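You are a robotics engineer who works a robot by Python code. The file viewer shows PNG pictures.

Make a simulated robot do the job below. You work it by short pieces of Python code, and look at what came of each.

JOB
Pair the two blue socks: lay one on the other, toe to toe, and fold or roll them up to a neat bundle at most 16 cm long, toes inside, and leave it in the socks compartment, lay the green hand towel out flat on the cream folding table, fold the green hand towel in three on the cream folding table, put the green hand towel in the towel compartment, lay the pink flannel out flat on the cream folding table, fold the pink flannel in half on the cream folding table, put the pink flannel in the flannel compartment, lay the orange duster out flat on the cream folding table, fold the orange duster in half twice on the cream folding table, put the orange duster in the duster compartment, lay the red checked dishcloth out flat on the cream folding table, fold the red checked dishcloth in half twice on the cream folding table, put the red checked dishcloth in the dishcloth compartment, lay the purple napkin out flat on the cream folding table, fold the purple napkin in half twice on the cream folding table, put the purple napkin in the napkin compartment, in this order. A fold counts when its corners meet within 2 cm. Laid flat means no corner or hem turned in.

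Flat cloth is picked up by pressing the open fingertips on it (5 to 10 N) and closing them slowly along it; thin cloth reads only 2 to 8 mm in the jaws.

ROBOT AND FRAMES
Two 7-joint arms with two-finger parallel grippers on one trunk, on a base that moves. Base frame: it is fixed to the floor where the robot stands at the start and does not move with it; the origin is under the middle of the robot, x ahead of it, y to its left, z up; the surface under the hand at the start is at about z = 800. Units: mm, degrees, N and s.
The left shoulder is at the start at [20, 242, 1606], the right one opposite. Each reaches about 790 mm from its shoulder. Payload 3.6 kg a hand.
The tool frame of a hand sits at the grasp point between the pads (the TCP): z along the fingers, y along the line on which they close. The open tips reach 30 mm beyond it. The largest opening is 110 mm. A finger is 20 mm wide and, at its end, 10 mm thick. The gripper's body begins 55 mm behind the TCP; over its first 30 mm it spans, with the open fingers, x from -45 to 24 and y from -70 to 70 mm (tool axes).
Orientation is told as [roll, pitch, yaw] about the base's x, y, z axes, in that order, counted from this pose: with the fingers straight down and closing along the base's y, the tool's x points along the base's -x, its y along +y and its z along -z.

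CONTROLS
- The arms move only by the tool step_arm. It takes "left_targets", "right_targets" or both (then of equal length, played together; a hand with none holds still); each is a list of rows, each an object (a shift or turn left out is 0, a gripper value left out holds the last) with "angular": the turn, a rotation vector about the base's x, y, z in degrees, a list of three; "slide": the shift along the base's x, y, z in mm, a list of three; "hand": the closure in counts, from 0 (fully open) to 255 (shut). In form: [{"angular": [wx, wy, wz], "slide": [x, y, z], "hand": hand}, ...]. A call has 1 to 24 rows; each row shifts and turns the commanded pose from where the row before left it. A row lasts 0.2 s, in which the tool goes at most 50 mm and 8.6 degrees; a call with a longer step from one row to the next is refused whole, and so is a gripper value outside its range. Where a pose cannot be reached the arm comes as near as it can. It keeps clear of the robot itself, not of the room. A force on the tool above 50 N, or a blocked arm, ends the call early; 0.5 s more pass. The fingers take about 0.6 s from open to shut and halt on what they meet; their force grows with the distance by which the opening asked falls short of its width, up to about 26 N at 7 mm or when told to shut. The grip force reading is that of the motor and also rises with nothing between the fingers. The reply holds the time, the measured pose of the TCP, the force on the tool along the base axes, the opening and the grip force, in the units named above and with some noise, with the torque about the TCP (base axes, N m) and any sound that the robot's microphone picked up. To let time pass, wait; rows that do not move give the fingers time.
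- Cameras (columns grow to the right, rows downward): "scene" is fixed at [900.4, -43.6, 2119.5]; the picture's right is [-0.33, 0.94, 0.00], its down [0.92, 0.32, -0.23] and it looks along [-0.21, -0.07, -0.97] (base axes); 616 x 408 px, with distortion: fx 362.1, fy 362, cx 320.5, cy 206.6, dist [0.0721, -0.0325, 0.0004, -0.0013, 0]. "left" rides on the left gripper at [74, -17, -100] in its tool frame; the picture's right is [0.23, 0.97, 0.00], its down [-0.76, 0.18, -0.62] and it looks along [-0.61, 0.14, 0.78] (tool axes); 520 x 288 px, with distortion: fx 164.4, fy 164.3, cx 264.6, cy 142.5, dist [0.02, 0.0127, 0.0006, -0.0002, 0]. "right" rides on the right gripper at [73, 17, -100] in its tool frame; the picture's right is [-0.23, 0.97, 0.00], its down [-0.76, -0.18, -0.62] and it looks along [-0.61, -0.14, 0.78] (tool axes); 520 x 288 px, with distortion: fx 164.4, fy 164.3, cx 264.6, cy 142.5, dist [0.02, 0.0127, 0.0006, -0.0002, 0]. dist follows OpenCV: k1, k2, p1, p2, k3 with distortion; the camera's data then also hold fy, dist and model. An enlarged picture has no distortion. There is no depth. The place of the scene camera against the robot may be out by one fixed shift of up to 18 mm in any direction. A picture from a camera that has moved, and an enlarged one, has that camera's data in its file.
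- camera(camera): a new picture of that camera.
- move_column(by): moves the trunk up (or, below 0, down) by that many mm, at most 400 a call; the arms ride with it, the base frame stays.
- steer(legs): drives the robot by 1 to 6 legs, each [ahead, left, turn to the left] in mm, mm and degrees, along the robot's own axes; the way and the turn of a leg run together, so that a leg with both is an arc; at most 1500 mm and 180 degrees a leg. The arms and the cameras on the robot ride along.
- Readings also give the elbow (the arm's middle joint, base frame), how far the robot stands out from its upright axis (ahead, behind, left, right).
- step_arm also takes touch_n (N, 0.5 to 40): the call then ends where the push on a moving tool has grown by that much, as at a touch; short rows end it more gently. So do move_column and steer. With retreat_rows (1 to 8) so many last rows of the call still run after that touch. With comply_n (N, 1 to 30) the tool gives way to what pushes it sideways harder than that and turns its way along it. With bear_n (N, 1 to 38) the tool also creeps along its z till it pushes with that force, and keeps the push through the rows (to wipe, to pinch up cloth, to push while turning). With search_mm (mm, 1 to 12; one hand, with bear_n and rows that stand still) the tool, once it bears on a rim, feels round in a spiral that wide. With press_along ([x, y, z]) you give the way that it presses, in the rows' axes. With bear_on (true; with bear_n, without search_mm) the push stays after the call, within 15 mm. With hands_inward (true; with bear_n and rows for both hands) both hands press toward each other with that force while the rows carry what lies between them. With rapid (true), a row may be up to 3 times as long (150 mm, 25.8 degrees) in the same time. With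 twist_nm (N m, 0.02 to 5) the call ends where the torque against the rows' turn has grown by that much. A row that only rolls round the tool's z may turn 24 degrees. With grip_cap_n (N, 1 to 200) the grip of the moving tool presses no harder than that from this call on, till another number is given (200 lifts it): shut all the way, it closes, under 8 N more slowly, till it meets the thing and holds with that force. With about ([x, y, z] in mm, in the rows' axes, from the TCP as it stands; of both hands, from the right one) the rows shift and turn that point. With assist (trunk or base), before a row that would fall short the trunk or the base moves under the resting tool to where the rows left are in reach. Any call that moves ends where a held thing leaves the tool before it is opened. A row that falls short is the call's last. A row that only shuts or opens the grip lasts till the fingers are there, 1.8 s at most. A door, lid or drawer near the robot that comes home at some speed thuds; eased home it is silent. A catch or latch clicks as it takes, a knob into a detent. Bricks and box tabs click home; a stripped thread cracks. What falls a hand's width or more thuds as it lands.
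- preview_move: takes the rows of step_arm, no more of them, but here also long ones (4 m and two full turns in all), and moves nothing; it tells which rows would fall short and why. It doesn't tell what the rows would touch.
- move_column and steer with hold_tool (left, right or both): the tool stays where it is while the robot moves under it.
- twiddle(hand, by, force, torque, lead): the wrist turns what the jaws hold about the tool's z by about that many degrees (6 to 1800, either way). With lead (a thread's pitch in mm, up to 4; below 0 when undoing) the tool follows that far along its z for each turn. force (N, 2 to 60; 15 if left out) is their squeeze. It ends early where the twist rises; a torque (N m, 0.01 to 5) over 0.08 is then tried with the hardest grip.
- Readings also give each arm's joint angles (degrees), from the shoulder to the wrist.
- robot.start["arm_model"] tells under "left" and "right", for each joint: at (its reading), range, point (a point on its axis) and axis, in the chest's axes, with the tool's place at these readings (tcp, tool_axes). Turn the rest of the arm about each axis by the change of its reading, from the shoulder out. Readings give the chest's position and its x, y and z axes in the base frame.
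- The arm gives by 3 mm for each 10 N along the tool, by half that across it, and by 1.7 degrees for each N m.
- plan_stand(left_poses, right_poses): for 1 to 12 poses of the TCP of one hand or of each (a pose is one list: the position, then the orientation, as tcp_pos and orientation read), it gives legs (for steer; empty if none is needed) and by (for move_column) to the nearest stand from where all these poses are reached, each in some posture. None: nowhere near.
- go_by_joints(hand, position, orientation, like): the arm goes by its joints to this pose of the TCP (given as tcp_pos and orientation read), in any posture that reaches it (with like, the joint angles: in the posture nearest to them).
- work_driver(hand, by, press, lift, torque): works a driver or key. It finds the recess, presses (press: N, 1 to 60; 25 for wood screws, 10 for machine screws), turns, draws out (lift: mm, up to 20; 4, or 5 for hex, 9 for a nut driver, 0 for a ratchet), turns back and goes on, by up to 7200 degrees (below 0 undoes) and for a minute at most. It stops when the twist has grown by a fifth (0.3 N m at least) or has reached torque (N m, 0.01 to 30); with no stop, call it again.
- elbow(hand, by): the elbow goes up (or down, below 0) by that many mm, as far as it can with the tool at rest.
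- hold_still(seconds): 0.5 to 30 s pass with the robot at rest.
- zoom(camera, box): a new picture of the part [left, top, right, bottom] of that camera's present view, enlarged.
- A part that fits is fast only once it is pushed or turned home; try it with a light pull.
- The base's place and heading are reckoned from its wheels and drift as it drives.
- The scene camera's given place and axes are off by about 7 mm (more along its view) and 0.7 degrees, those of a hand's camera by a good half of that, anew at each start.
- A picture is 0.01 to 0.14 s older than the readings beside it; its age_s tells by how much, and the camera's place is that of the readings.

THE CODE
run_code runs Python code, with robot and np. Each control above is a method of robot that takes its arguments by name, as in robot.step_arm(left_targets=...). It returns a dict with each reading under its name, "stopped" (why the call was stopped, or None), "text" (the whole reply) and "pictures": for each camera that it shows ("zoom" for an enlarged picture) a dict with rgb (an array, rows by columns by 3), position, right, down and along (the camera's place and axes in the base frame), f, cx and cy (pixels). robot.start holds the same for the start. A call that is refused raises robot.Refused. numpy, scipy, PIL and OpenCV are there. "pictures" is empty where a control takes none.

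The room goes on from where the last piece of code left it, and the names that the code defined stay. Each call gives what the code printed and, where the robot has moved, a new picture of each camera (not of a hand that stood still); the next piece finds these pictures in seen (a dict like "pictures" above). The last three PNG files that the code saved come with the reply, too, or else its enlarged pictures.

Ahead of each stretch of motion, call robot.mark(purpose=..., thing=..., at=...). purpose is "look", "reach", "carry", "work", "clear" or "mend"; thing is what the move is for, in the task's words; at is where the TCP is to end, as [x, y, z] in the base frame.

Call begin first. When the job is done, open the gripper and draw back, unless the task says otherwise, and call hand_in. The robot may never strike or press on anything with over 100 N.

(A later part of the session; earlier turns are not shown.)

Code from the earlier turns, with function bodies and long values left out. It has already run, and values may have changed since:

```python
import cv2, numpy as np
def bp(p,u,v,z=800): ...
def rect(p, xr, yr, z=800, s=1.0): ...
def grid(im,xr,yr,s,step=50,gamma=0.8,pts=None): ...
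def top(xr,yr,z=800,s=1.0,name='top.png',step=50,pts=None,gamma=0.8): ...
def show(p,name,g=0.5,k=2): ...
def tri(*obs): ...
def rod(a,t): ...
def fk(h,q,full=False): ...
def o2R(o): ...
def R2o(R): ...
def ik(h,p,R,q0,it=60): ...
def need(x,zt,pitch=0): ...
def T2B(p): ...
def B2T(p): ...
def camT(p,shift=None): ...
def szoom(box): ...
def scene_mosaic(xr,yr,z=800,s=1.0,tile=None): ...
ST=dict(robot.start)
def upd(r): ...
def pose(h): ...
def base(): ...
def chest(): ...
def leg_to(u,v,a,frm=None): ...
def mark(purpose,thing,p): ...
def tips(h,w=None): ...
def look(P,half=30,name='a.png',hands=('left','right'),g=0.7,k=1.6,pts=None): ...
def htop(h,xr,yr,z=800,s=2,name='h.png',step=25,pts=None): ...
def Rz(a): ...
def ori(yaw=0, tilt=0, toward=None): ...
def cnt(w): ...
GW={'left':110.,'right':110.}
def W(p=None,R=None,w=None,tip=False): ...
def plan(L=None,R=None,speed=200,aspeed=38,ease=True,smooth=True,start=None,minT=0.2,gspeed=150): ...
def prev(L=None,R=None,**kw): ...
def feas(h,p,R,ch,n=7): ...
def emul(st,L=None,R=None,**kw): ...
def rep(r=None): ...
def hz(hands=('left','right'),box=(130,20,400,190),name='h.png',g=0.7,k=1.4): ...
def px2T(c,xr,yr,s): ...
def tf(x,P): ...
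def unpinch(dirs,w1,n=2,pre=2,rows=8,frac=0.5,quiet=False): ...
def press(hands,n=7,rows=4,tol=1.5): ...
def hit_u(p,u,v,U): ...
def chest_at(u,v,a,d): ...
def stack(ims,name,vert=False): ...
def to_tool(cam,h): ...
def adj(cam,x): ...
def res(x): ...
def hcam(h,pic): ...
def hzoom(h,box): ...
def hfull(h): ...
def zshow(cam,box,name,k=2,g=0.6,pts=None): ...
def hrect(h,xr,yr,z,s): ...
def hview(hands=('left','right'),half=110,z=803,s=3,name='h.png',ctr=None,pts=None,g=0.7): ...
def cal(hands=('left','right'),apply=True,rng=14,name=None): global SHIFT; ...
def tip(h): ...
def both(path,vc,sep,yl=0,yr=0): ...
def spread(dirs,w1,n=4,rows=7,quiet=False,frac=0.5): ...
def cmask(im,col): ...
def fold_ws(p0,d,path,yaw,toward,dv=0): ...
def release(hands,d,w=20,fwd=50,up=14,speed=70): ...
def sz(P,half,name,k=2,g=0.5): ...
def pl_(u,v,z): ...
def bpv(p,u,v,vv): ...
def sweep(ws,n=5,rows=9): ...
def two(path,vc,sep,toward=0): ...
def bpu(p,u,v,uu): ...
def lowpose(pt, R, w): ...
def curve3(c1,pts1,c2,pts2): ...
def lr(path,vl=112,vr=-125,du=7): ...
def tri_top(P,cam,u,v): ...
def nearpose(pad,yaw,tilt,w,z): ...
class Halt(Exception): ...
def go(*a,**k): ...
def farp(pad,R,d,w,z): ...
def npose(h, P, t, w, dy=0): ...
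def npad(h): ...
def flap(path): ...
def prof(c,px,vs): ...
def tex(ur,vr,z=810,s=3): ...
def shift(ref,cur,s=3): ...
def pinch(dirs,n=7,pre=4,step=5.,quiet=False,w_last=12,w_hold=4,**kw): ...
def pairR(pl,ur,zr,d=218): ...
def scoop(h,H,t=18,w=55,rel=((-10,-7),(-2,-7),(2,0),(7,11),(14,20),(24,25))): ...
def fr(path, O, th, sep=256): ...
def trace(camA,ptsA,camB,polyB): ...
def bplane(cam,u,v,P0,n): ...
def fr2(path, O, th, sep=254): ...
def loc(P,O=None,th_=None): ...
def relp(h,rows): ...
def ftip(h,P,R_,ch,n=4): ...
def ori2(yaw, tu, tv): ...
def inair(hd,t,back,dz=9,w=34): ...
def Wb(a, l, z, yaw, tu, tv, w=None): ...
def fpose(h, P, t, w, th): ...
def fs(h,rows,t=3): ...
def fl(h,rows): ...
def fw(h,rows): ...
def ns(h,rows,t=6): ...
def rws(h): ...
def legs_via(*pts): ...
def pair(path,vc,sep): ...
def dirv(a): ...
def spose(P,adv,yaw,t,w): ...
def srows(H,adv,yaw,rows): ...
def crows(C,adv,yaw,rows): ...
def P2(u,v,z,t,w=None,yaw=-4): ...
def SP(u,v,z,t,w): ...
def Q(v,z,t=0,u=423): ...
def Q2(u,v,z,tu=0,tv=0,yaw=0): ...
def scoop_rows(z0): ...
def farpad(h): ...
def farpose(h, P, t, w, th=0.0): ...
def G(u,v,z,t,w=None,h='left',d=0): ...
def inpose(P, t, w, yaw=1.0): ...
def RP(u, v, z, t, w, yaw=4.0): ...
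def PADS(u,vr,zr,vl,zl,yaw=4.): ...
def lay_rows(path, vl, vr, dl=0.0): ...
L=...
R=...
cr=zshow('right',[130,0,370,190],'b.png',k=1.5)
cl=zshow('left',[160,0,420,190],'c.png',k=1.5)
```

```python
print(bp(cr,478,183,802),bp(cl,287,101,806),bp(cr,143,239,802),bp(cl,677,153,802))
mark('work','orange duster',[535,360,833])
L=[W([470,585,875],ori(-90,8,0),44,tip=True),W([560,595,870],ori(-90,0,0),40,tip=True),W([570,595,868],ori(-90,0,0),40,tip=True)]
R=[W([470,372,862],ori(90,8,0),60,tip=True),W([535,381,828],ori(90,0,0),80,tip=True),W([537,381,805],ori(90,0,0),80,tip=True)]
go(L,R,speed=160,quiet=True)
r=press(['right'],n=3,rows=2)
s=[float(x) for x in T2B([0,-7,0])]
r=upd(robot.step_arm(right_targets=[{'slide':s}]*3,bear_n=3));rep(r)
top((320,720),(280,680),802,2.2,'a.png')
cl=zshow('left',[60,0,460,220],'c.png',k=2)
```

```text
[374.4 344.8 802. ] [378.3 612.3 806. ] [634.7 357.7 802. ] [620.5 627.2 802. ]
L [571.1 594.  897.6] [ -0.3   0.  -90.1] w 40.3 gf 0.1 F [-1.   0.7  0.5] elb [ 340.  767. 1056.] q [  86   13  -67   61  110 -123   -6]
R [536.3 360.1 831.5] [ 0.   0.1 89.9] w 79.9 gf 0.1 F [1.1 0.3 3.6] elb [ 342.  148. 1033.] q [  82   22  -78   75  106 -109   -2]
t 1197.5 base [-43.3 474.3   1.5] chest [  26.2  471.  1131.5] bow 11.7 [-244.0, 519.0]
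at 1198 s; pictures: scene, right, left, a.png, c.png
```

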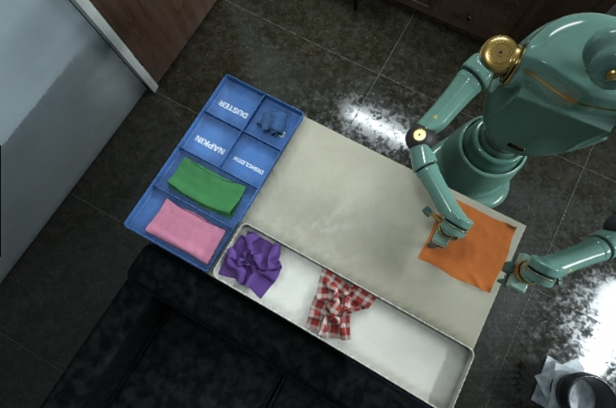

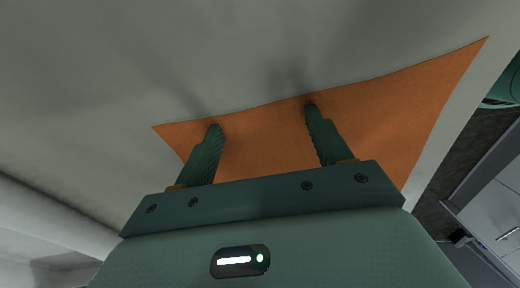

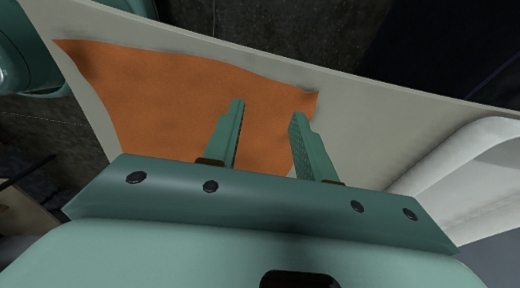

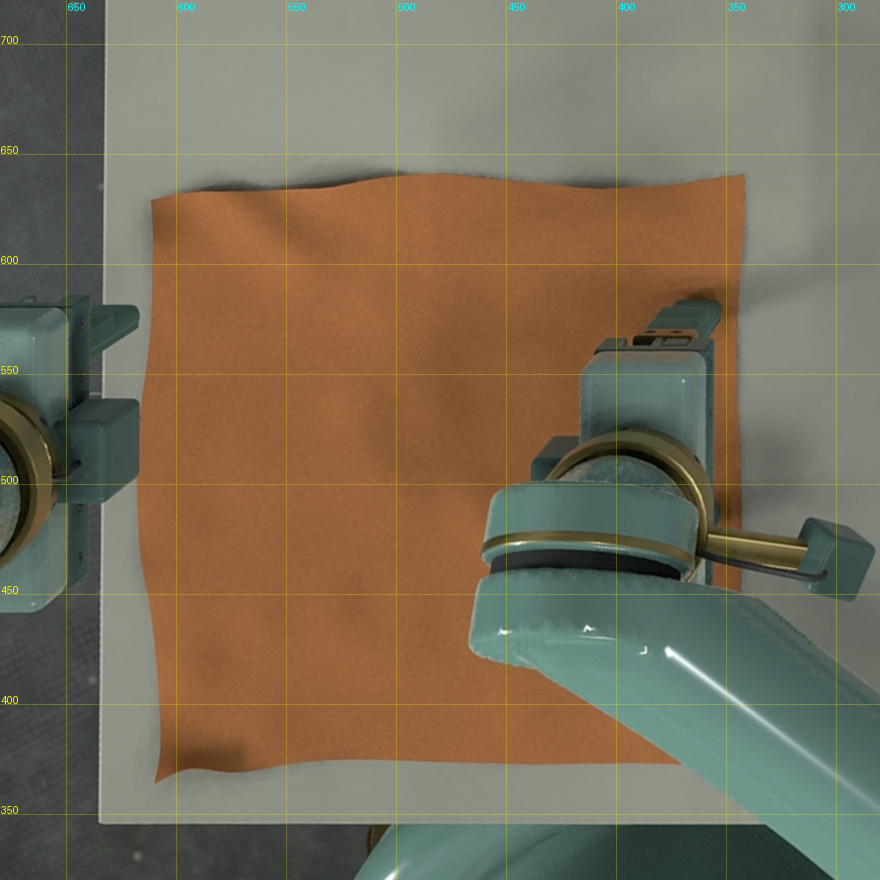

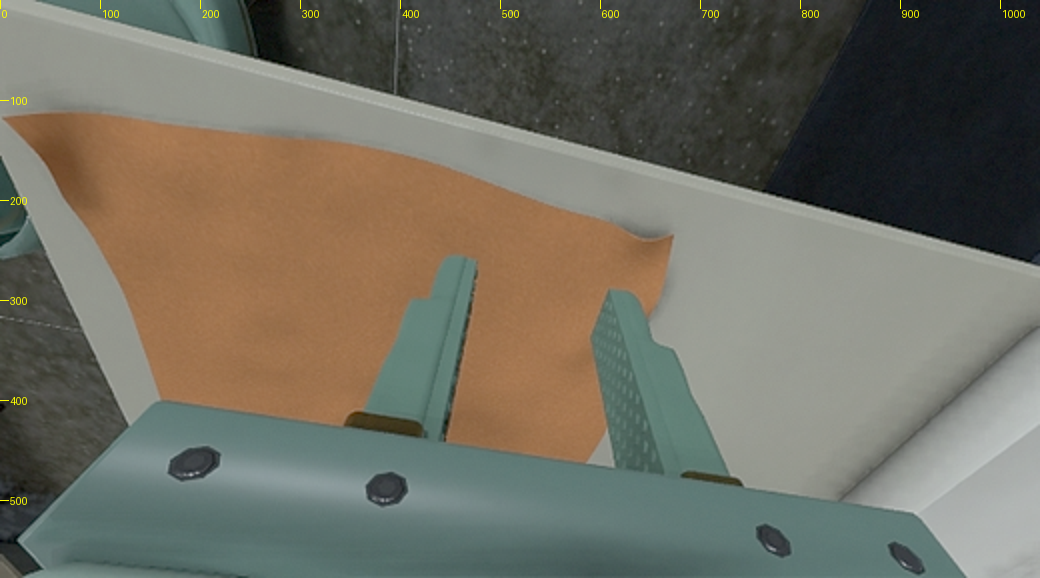

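```python
print(bp(cl,673,235,802),bp(cl,655,310,802),bp(cl,3,117,808))
th=0.;e=dirv(0);n=dirv(90)
HH={'left':np.array([632,592,0.]),'right':np.array([636,355,0.])}
pr=tip('right')
L=[W([590,593,860],ori(-90,0,0),38,tip=True)]+fs('left',[(-7,845,36,2.5),(-7,818,36,2.5)])
R=[W(pr+[4,0,24],ori(90,0,0),76,tip=True)]+fs('right',[(-7,838,36,2.5),(-7,818,36,2.5)])
t=prev(L+fs('left',[(-7,801,36,2.5)]),R+fs('right',[(-7,801,36,2.5)]))[1];print(t[:400])
if 'short' not in t:
    mark('reach','orange duster',[621,592,848])
    go(L,R,speed=130)
    upd(robot.hold_still(seconds=1.0))
    top((320,720),(280,680),802,2.2,'a.png')
    cr=zshow('right',[150,20,390,170],'b.png',k=2)
    cl=zshow('left',[150,20,390,170],'c.png',k=2)
```

```text
[630.9 608.9 802. ] [638.4 571.4 802. ] [369.7 596.2 808. ]
left hand would fall short: row 4 (row 4: the arm is stretched; short by 17.0 mm and 0.0 degrees; the last pose is in reach with the trunk moved by -150.0 mm; with assist the robot looks for a place from which the rows are in reach)
at 1198 s; pictures: scene
```

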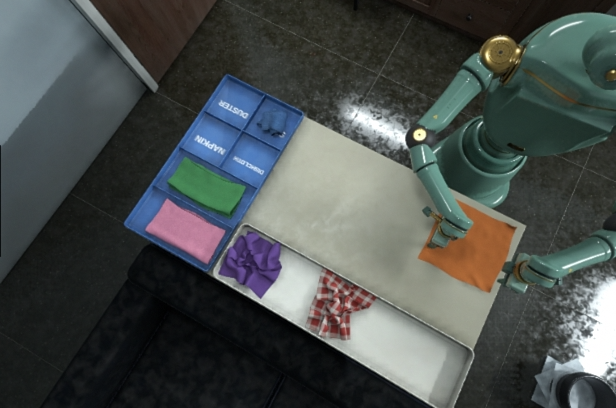

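```python
mark('reach','orange duster',[621,592,848])
go([W([578,593,858],ori(-90,0,0),38,tip=True)],[W(pr+[30,-2,32],ori(90,0,0),60,tip=True)],speed=130,quiet=True)
r=upd(robot.steer(legs=[[26,0,0]]))
L=fs('left',[(-7,835,36,2.5),(-7,818,36,2.5)])
R=fs('right',[(-7,832,36,2.5),(-7,818,36,2.5)])
print(base(),prev(L+fs('left',[(-7,801,36,2.5)]),R+fs('right',[(-7,801,36,2.5)]))[1][:300])
go(L,R,speed=110)
upd(robot.hold_still(seconds=0.8))
top((320,720),(280,680),802,2.2,'a.png')
cr=zshow('right',[150,20,390,170],'b.png',k=2)
cl=zshow('left',[150,20,390,170],'c.png',k=2)
```

```text
[-20.3 471.6   1.8] every row is in reach
L [619.7 590.8 848.3] [ -2.7   0.  -90.2] w 35.7 gf 0.0 F [-0.5  0.   0.8] elb [ 367.  721. 1046.] q [  85    4  -66   42  101 -115  -20]
R [626.5 355.5 851. ] [ 2.4 -0.1 89.9] w 35.8 gf 0.1 F [-0.8  0.4 -0.2] elb [ 384.  211. 1053.] q [  87   11  -74   46  108 -111  -18]
t 1201.4 base [-20.4 471.6   1.8] chest [  53.3  473.5 1131.4] bow 11.7 [-243.0, 520.0]
at 1202 s; pictures: scene, right, left, a.png, b.png, c.png
```

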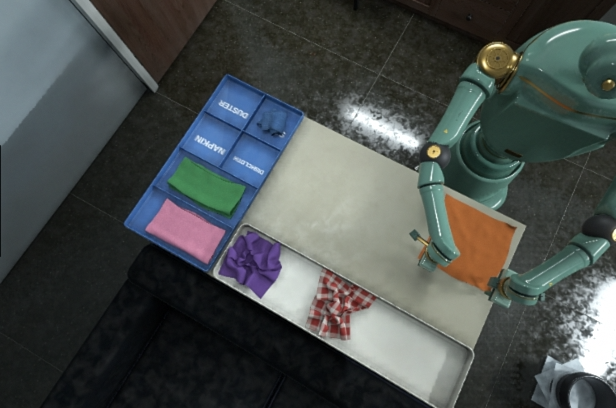

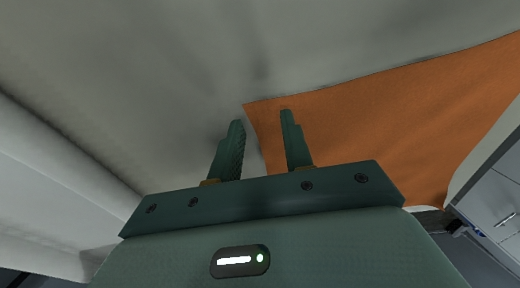

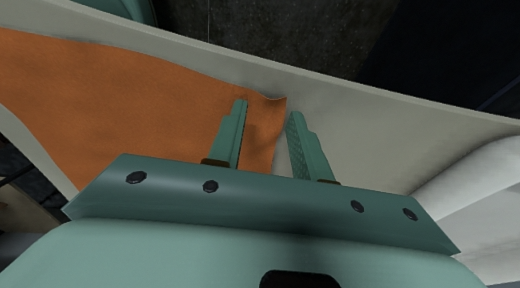

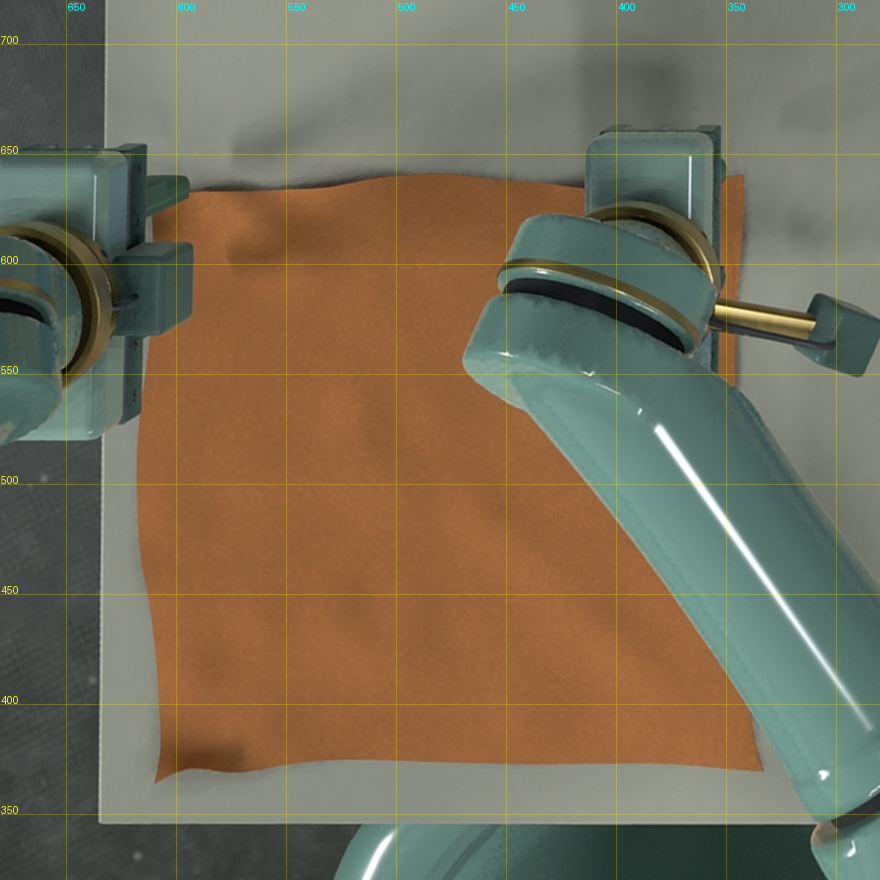

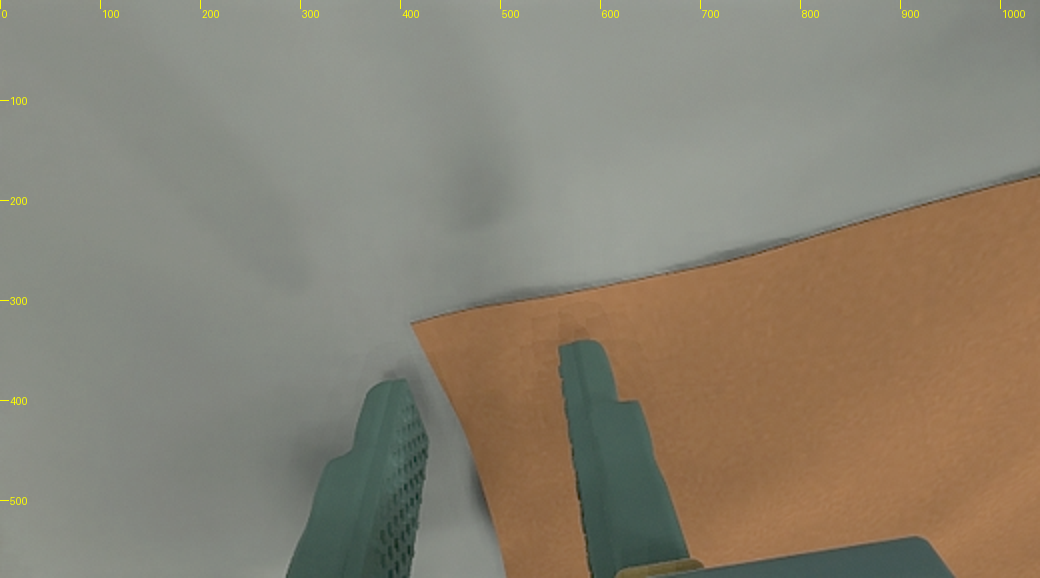

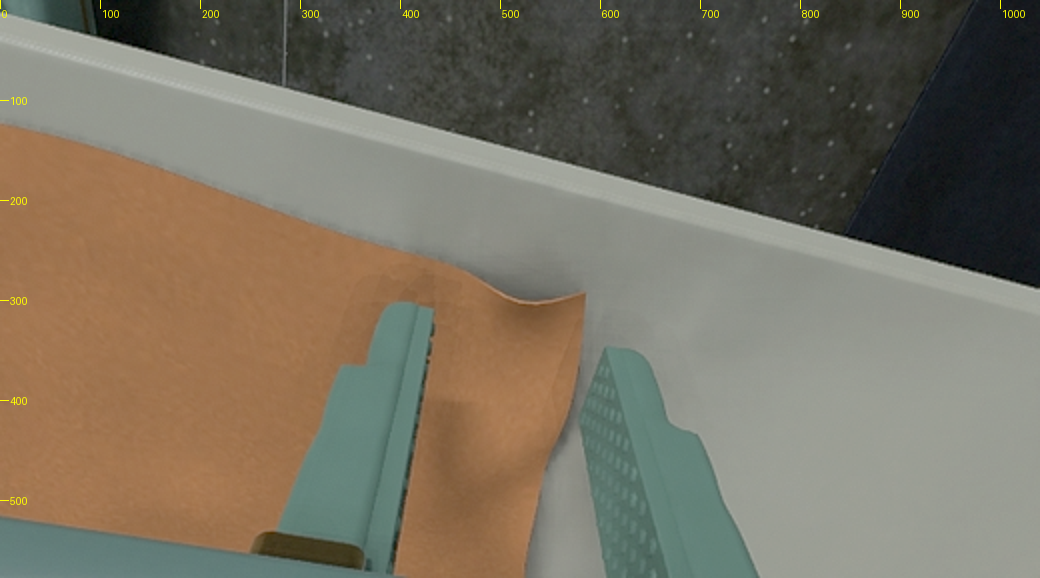

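```python
r_=[bp(cr,*p,802).round(1) for p in ((411,323),(440,378),(468,440))];l_=[bp(cl,*p,802).round(1) for p in ((585,293),(579,370),(562,430))]
print(r_,l_)
HH={'left':np.array([l_[1][0],l_[0][1]-17,0.]),'right':np.array([r_[1][0],r_[0][1]+17,0.])};print(HH)
mark('work','orange duster',[605,591,833])
go(fs('left',[(-6,809,36,2.5),(-6,802.5,36,2.5)]),fs('right',[(-6,809,36,2.5),(-6,802.5,36,2.5)]),speed=50,quiet=True)
r=press(['left','right'],n=3.5,rows=2)
for h in HH: print(tips(h)[:,:2].mean(1),B2T(ST[h+'_contact_force']))
r=pinch({'left':-e,'right':-e},n=3.5,pre=0,step=5)
print(tip('left'),tip('right'))
cr=zshow('right',[190,60,330,150],'b.png',k=2)
cl=zshow('left',[200,60,340,150],'c.png',k=2)
top((320,720),(280,680),802,2.2,'a.png');
```

```text
[array([642.4, 337.9, 802. ]), array([639.9, 354.9, 802. ]), array([638. , 376.5, 802. ])] [array([631.4, 609.5, 802. ]), array([636.1, 590. , 802. ]), array([637.1, 571.6, 802. ])]
{'left': array([636.1, 592.5,   0. ]), 'right': array([639.9, 354.9,   0. ])}
[[607.4 592.3 802. ]
 [642.4 592.2 800.5]] [-2.1  0.2  3. ]
[[647.3 354.  800.1]
 [611.6 354.2 801.5]] [-0.5 -2.4  3.4]
L [610.8 592.3 831.1] [ -2.2   0.1 -89.7] w 1.9 gf 3.1 F [ 1.  -0.5  3.7] elb [ 365.  731. 1030.] q [  82    6  -66   46  100 -113  -19]
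R [614.5 354.3 832.8] [ 2.7 -0.2 89.9] w 1.9 gf 25.7 F [1.6 1.2 3.3] elb [ 377.  199. 1042.] q [  84   13  -74   51  107 -110  -17]
t 1206.9 base [-20.4 471.6   1.8] chest [  52.8  473.1 1130.7] bow 11.7 [-243.0, 520.0]
[609.7 592.3 801.1] [613.1 354.5 802.8]
at 1207 s; pictures: scene, right, left, b.png, c.png, a.png
```

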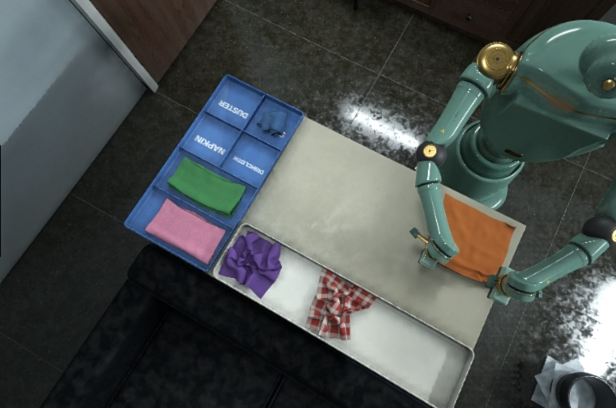

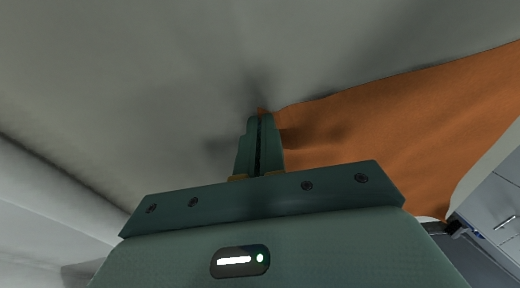

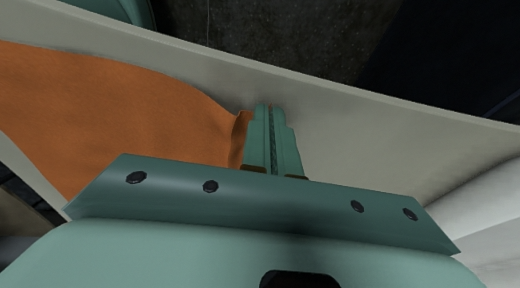

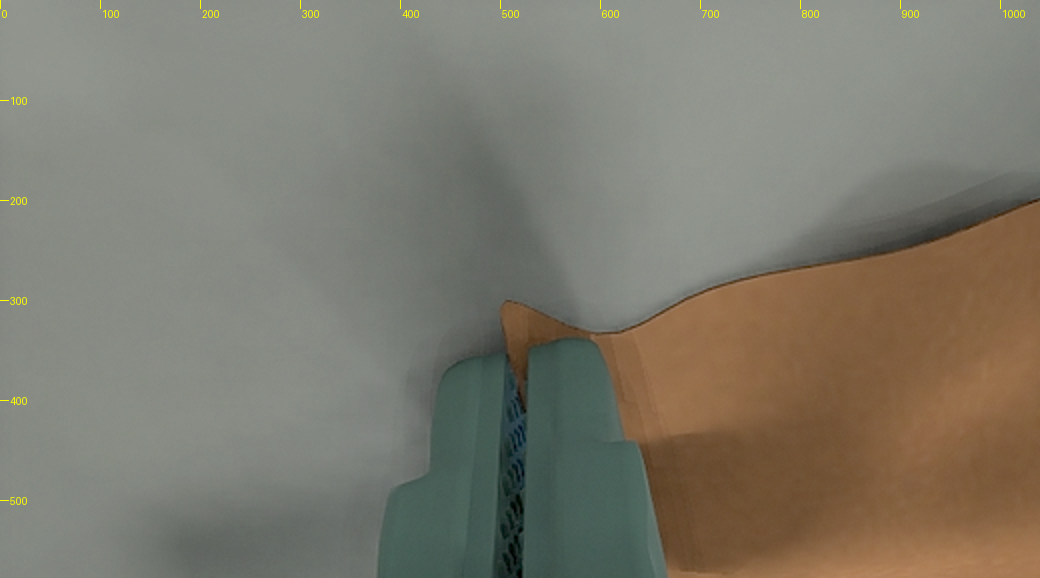

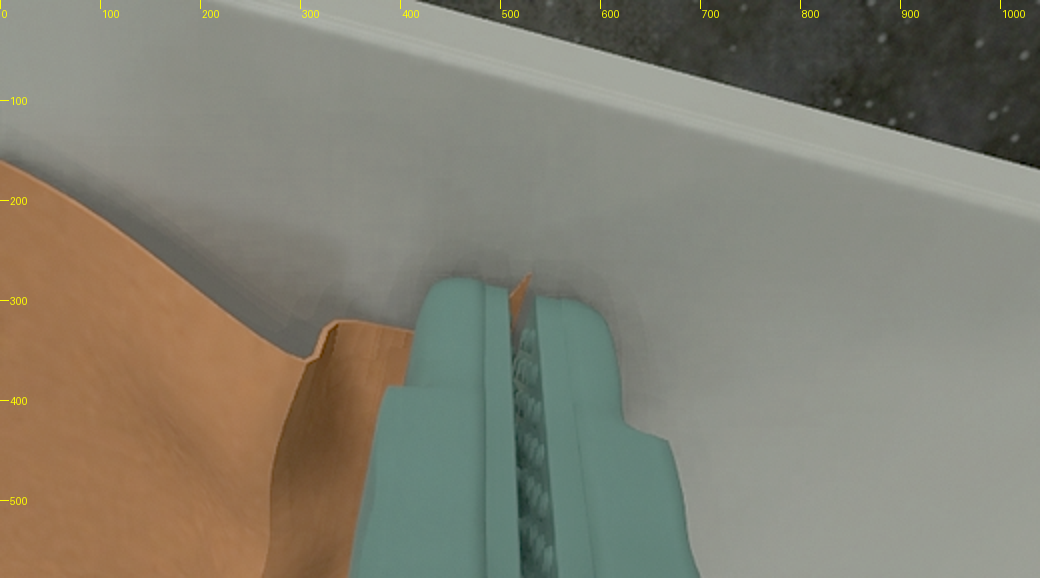

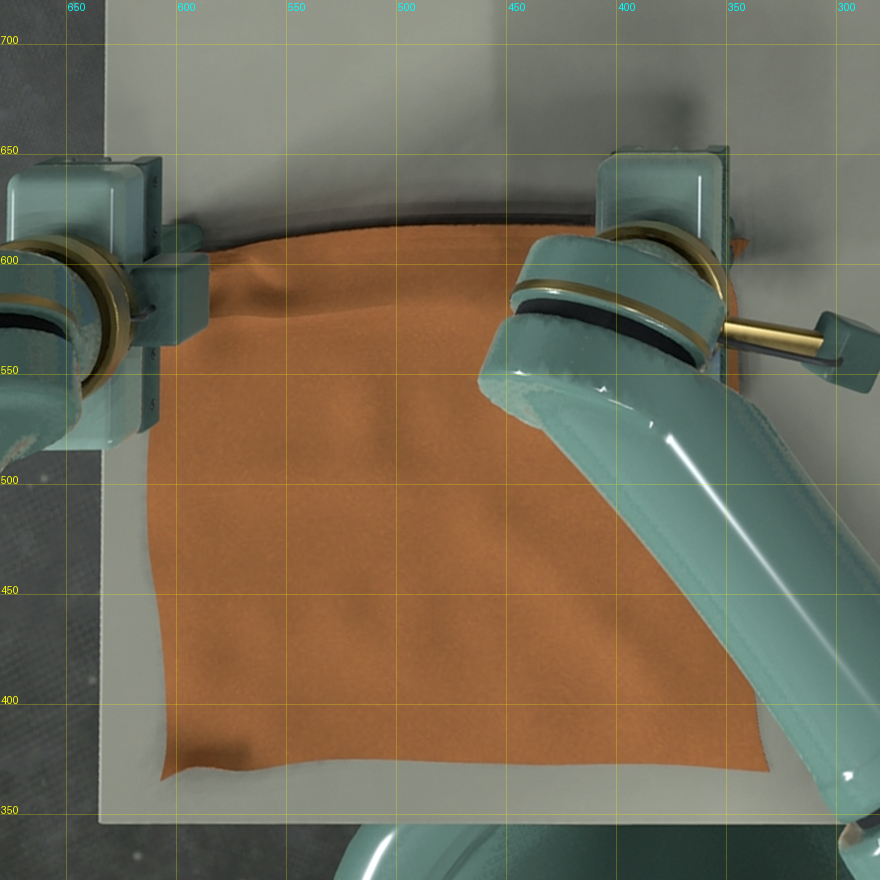

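```python
GW['left']=GW['right']=0
NC={'left':np.array([372.,603,0.]),'right':np.array([373.,327,0.])}
mark('work','orange duster',[590,590,865])
try: go([W([604,591,818],ori(-90,0,0),tip=True),W([592,589,836],ori(-90,0,0),tip=True)],[W([607,354,818],ori(90,0,0),tip=True),W([594,353,836],ori(90,0,0),tip=True)],speed=60)
except Halt as ex: print('halt',ex)
cr=zshow('right',[150,40,370,175],'b.png',k=2)
cl=zshow('left',[170,40,390,175],'c.png',k=2)
sz([600,590,820],22,'a.png');
```

```text
L [591.8 588.2 864.8] [ -0.3  -0.2 -90.2] w 1.8 gf 3.0 F [ 0.1 -0.7  0.7] elb [ 363.  766. 1037.] q [  83   12  -67   61  105 -119   -8]
R [593.6 351.6 861.5] [ 0.1  0.5 90. ] w 1.4 gf 25.7 F [ 0.6  0.8 -0.6] elb [ 375.  162. 1051.] q [  86   19  -75   67  110 -113   -6]
t 1208.4 base [-20.4 471.6   1.8] chest [  53.2  472.5 1130. ] bow 11.8 [-243.0, 520.0]
at 1208 s; pictures: scene, right, left, b.png, c.png, a.png
```

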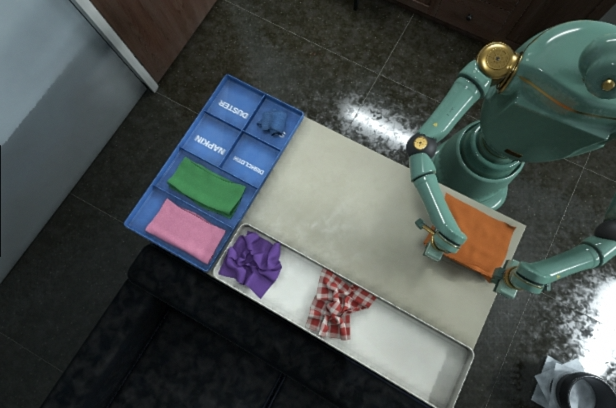

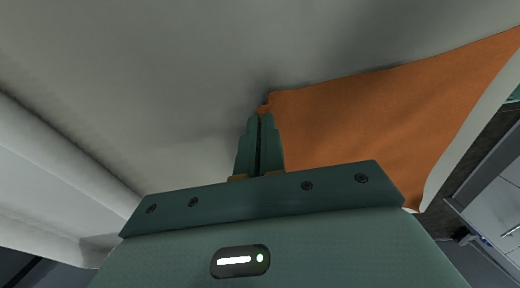

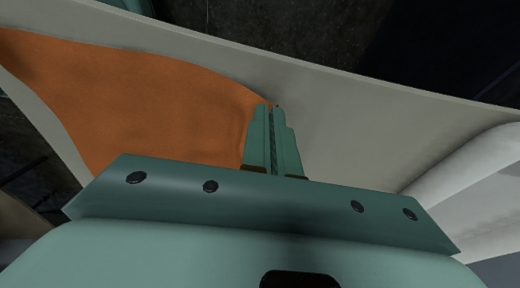

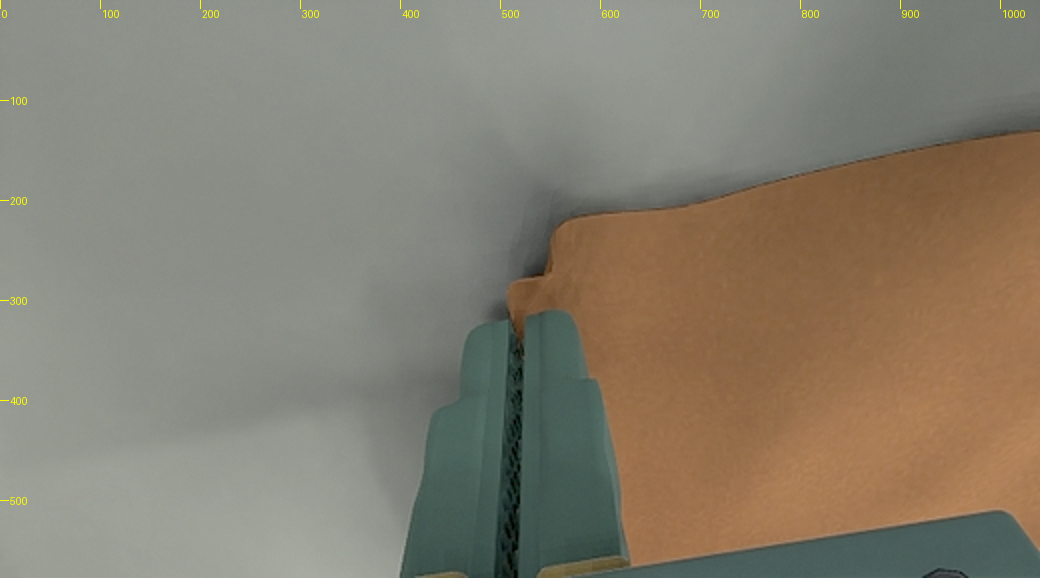

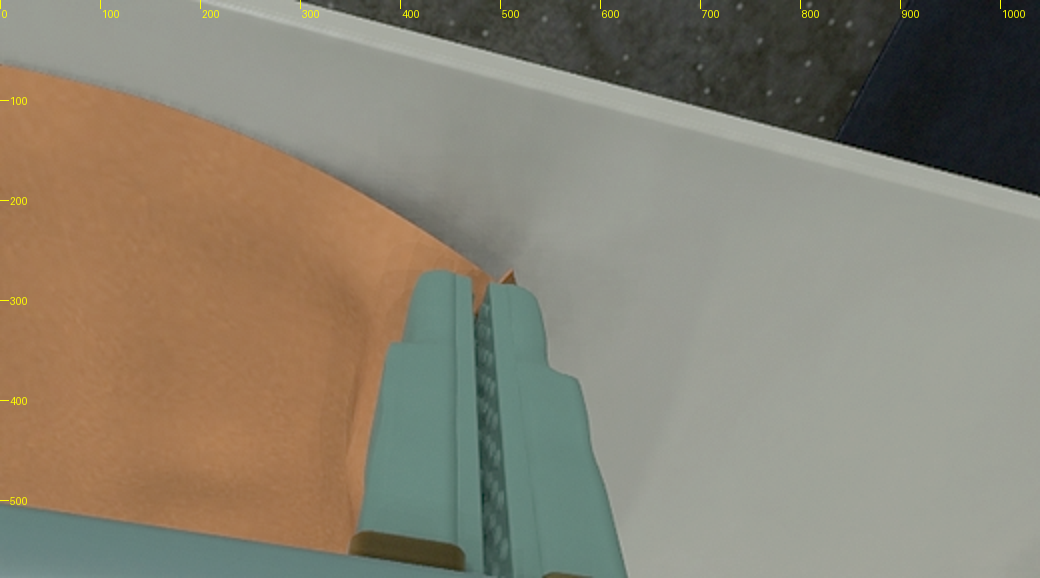

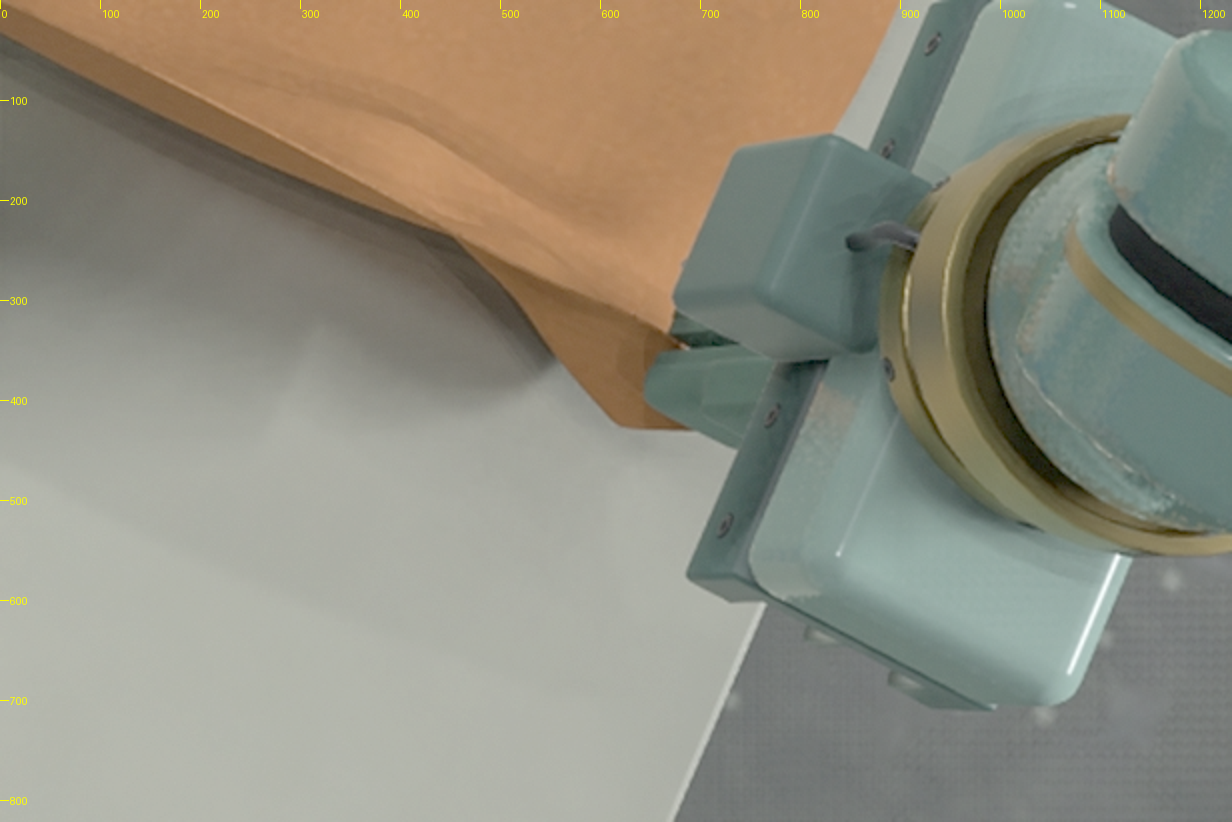

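```python
LAT={'left':-25.5,'right':13}
rows=[(190,870,2),(160,892,5),(124,897,9),(90,886,14),(66,866,21),(50,848,26)]
L=fl('left',rows);R=fl('right',rows)
for i in range(3):
    L[i][0][1]+=(3-i)*2.7;R[i][0][1]+=(3-i)*2.9
print([np.linalg.norm(a[0]-b[0]).round(1) for a,b in zip(L,R)])
ex=[(29,829,30),(15,818,33)]
print(prev(L+fl('left',ex),R+fl('right',ex))[1][:300])
mark('work','orange duster',[410,577,875])
try: go(L,R,speed=110)
except Halt as ex: print('halt',ex)
top((320,560),(300,660),802,2.8,'a.png')
cr=zshow('right',[150,40,370,175],'b.png',k=2)
cl=zshow('left',[170,40,390,175],'c.png',k=2)
```

```text
[np.float64(236.9), np.float64(237.1), np.float64(237.3), np.float64(237.5), np.float64(237.5), np.float64(237.5)]
every row is in reach
L [408.8 578.5 874.9] [ 26.    0.2 -89.8] w 1.8 gf 3.3 F [-0.4 -1.   0.2] elb [ 314.  864. 1012.] q [  77   32  -82  131   87 -124   43]
R [409.5 340.6 876.4] [-26.5  -0.1  90.2] w 1.4 gf 25.9 F [-0.1  0.1 -0.6] elb [ 321.   51. 1042.] q [  82   42  -88  136   84 -116   42]
t 1211.3 base [-20.4 471.6   1.8] chest [  52.8  472.5 1130.4] bow 11.7 [-243.0, 520.0]
at 1211 s; pictures: scene, right, left, a.png, b.png, c.png
```

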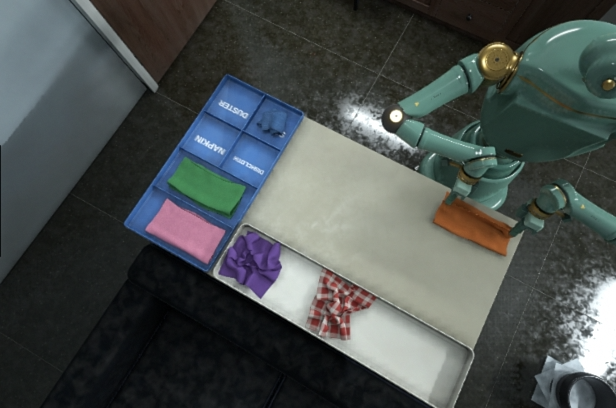

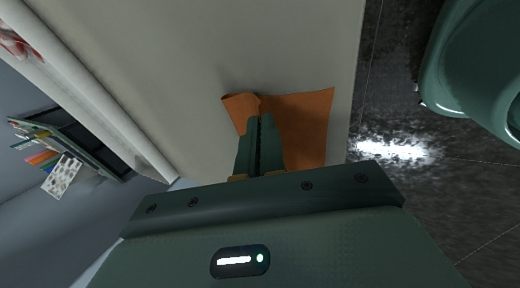

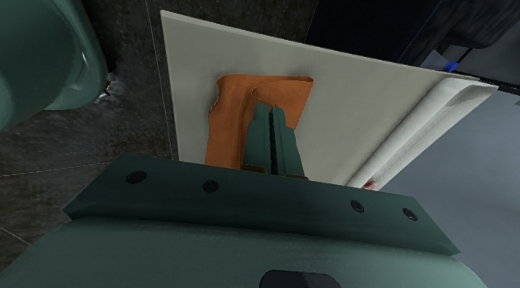

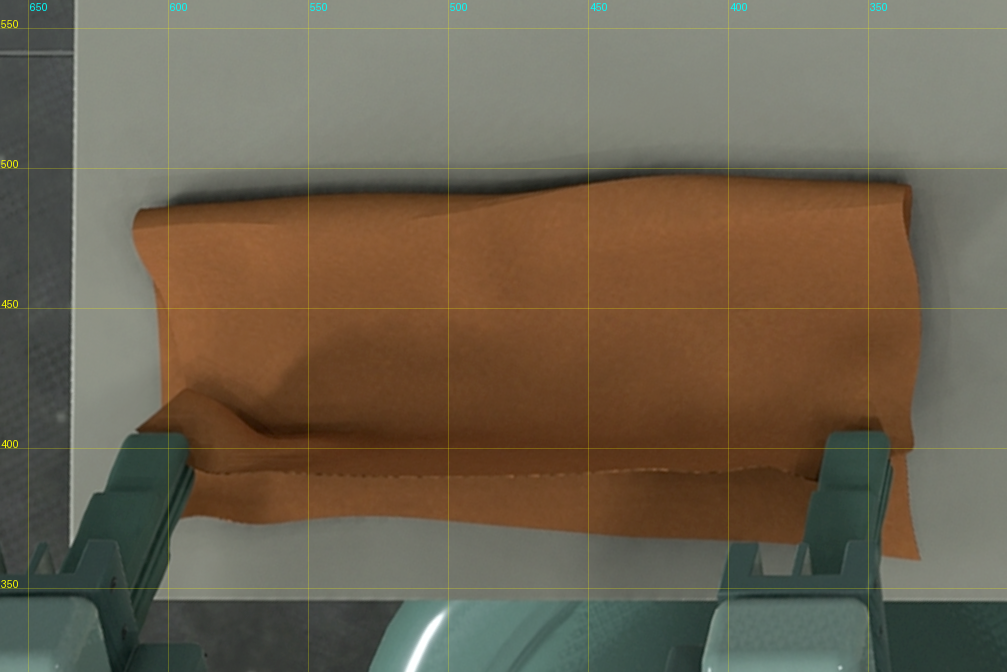

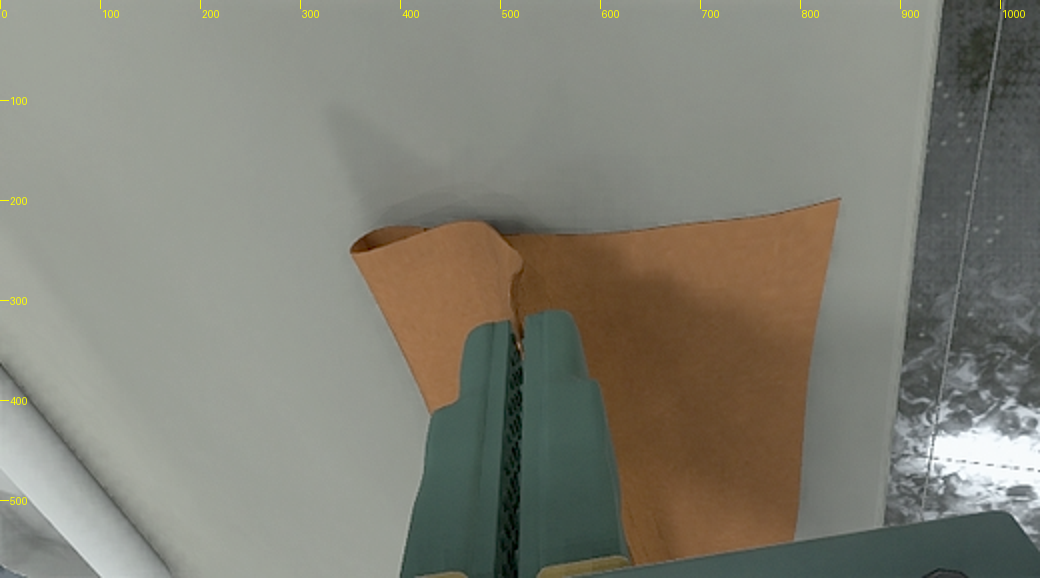

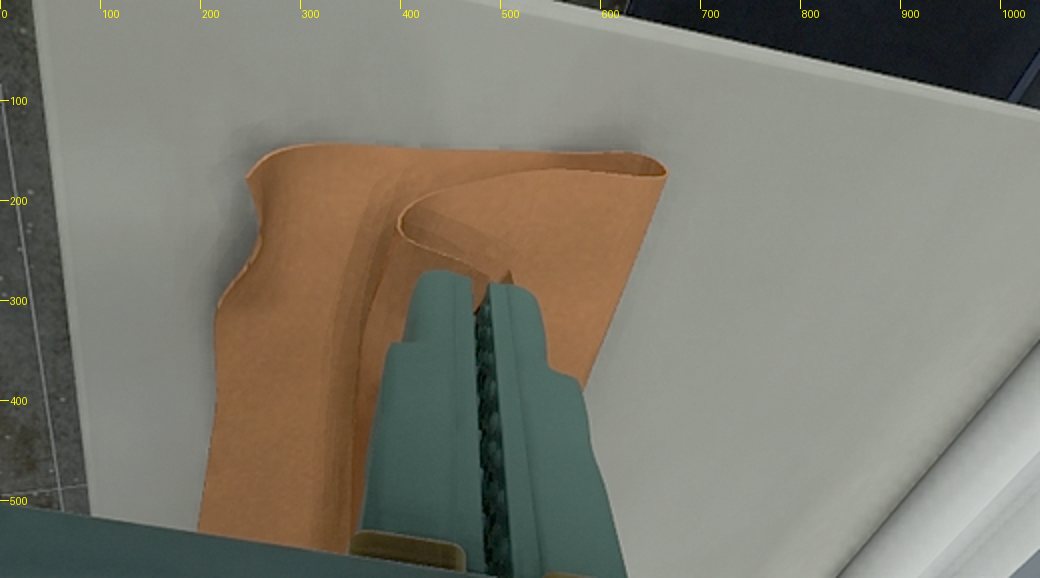

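```python
print('R corner',bp(cr,839,199,802),'crease',bp(cr,351,249,810))
print('L corner',[bp(cl,247,180,z).round(1) for z in (803,810,818)],'bend',bp(cl,310,145,803),'hem',bp(cl,217,320,803),bp(cl,205,480,803),'crease',bp(cl,666,173,809))
print('Z',[bp(cl,400,225,z).round(1) for z in (812,820,828)],[bp(cl,511,272,z).round(1) for z in (835,842,848)])
print(tri_top([407,611,802],cl,511,272))
cl=zshow('left',[200,50,330,140],'c.png',k=2.5)
sz([420,590,820],20,'a.png');
```

```text
R corner [368.2 328.2 802. ] crease [505.5 335.  810. ]
L corner [array([386.9, 590.3, 803. ]), array([385.1, 593.1, 810. ]), array([383.1, 596.2, 818. ])] bend [399.6 598.6 803. ] hem [381.5 556.6 803. ] [379.4 505.5 803. ] crease [495.2 601.2 809. ]
Z [array([419.2, 585.6, 812. ]), array([415.2, 589.2, 820. ]), array([411.2, 592.8, 828. ])] [array([436., 586., 835.]), array([430.8, 589.8, 842. ]), array([426.3, 593. , 848. ])]
(array([425.2, 593. , 848.9]), 0.7)
at 1211 s; pictures: c.png, a.png
```

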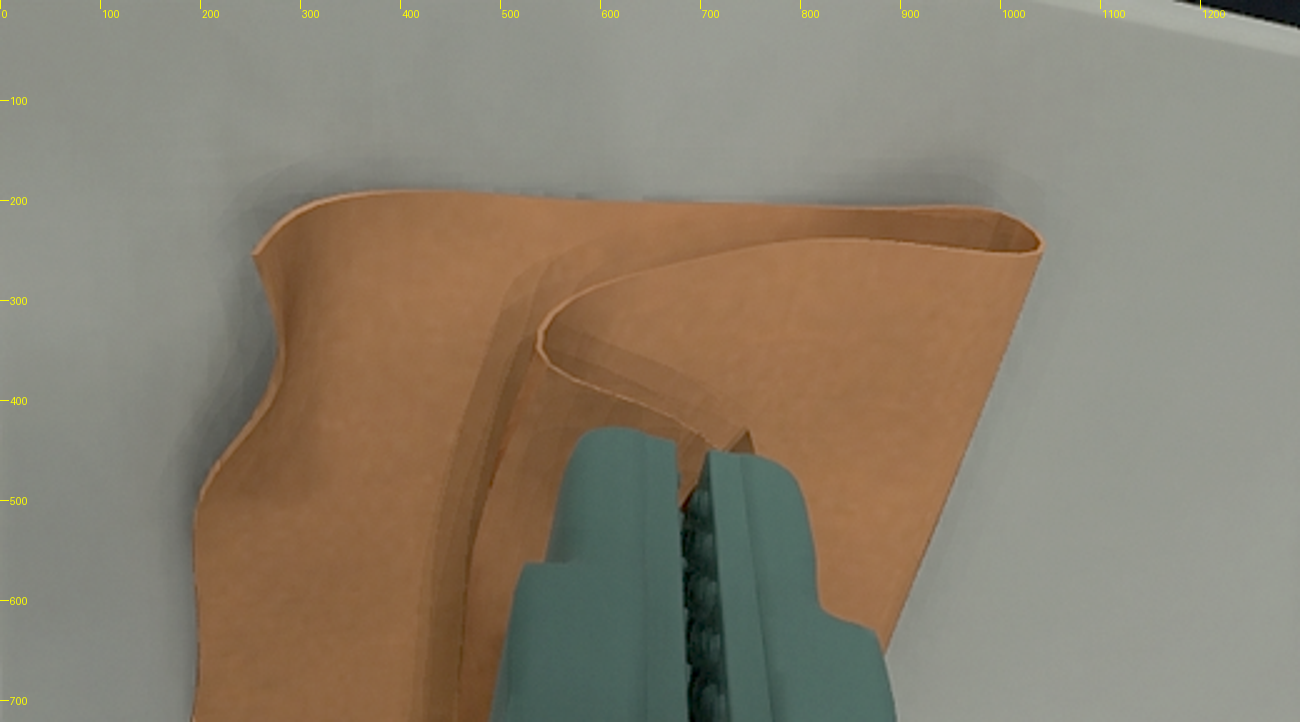

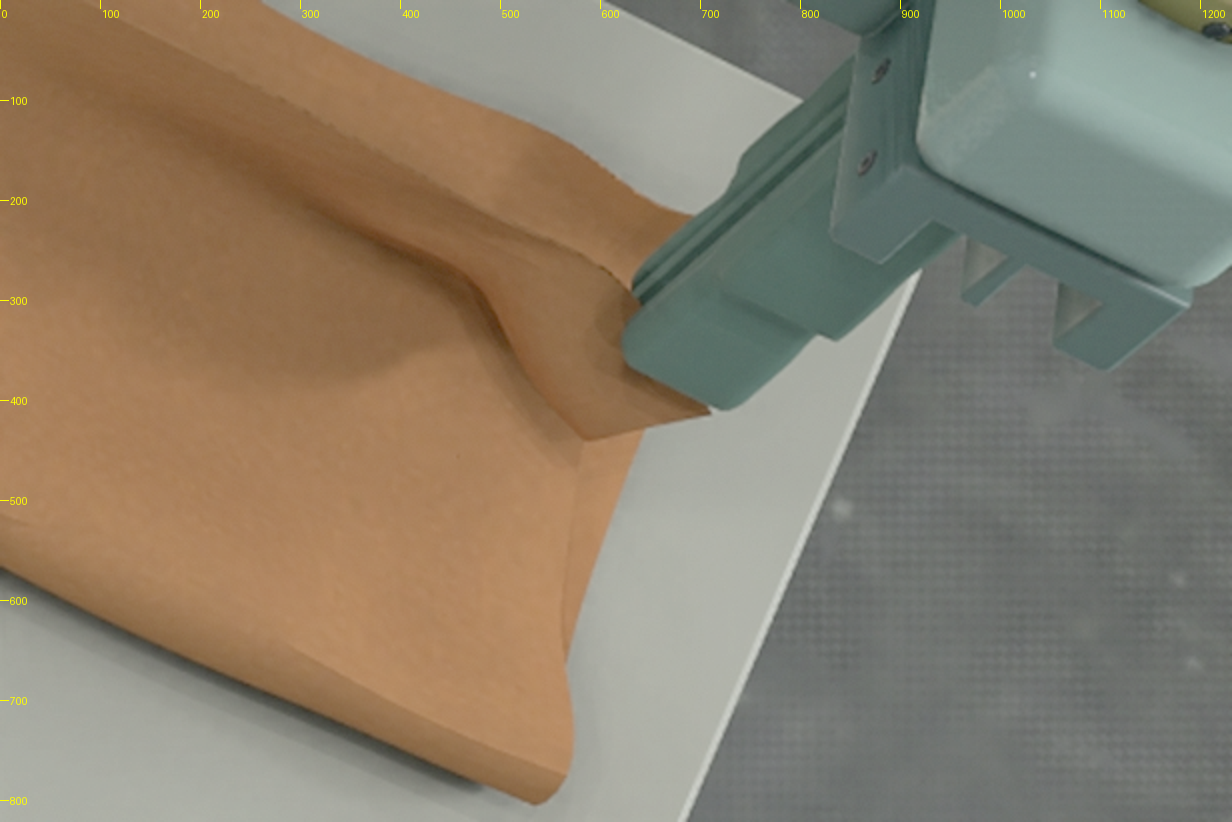

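```python
NC={'left':np.array([375.,599,0.]),'right':np.array([368.,328,0.])}
LAT={'left':-21.5,'right':12}
rows=[(85,884,17),(130,910,6),(152,908,0),(122,911,6),(82,896,16),(50,868,24),(32,843,29)]
L=fl('left',[(d,z+5,t) for d,z,t in rows]);R=fl('right',rows)
print([np.linalg.norm(a[0]-b[0]).round(1) for a,b in zip(L,R)])
mark('mend','orange duster',[392,577,873])
try: go(L,R,speed=110)
except Halt as ex: print('halt',ex)
top((320,560),(300,660),802,2.8,'a.png')
cr=zshow('right',[150,40,370,175],'b.png',k=2)
cl=zshow('left',[170,40,390,175],'c.png',k=2)
```

```text
[np.float64(237.7), np.float64(237.7), np.float64(237.7), np.float64(237.7), np.float64(237.7), np.float64(237.7), np.float64(237.7)]
L [392.9 577.2 874.2] [ 29.   -0.2 -90. ] w 1.8 gf 3.2 F [ 0.5 -0.2 -0.1] elb [ 317.  864. 1013.] q [  77   32  -86  135   84 -126   48]
R [385.7 340.4 869. ] [-28.8  -0.1  89.9] w 1.4 gf 25.9 F [ 0.7  1.1 -0.5] elb [ 322.   54. 1039.] q [  82   42  -93  141   80 -119   49]
t 1214.8 base [-20.4 471.6   1.8] chest [  53.1  472.5 1129.6] bow 11.8 [-243.0, 520.0]
at 1215 s; pictures: scene, right, left, a.png, b.png, c.png
```

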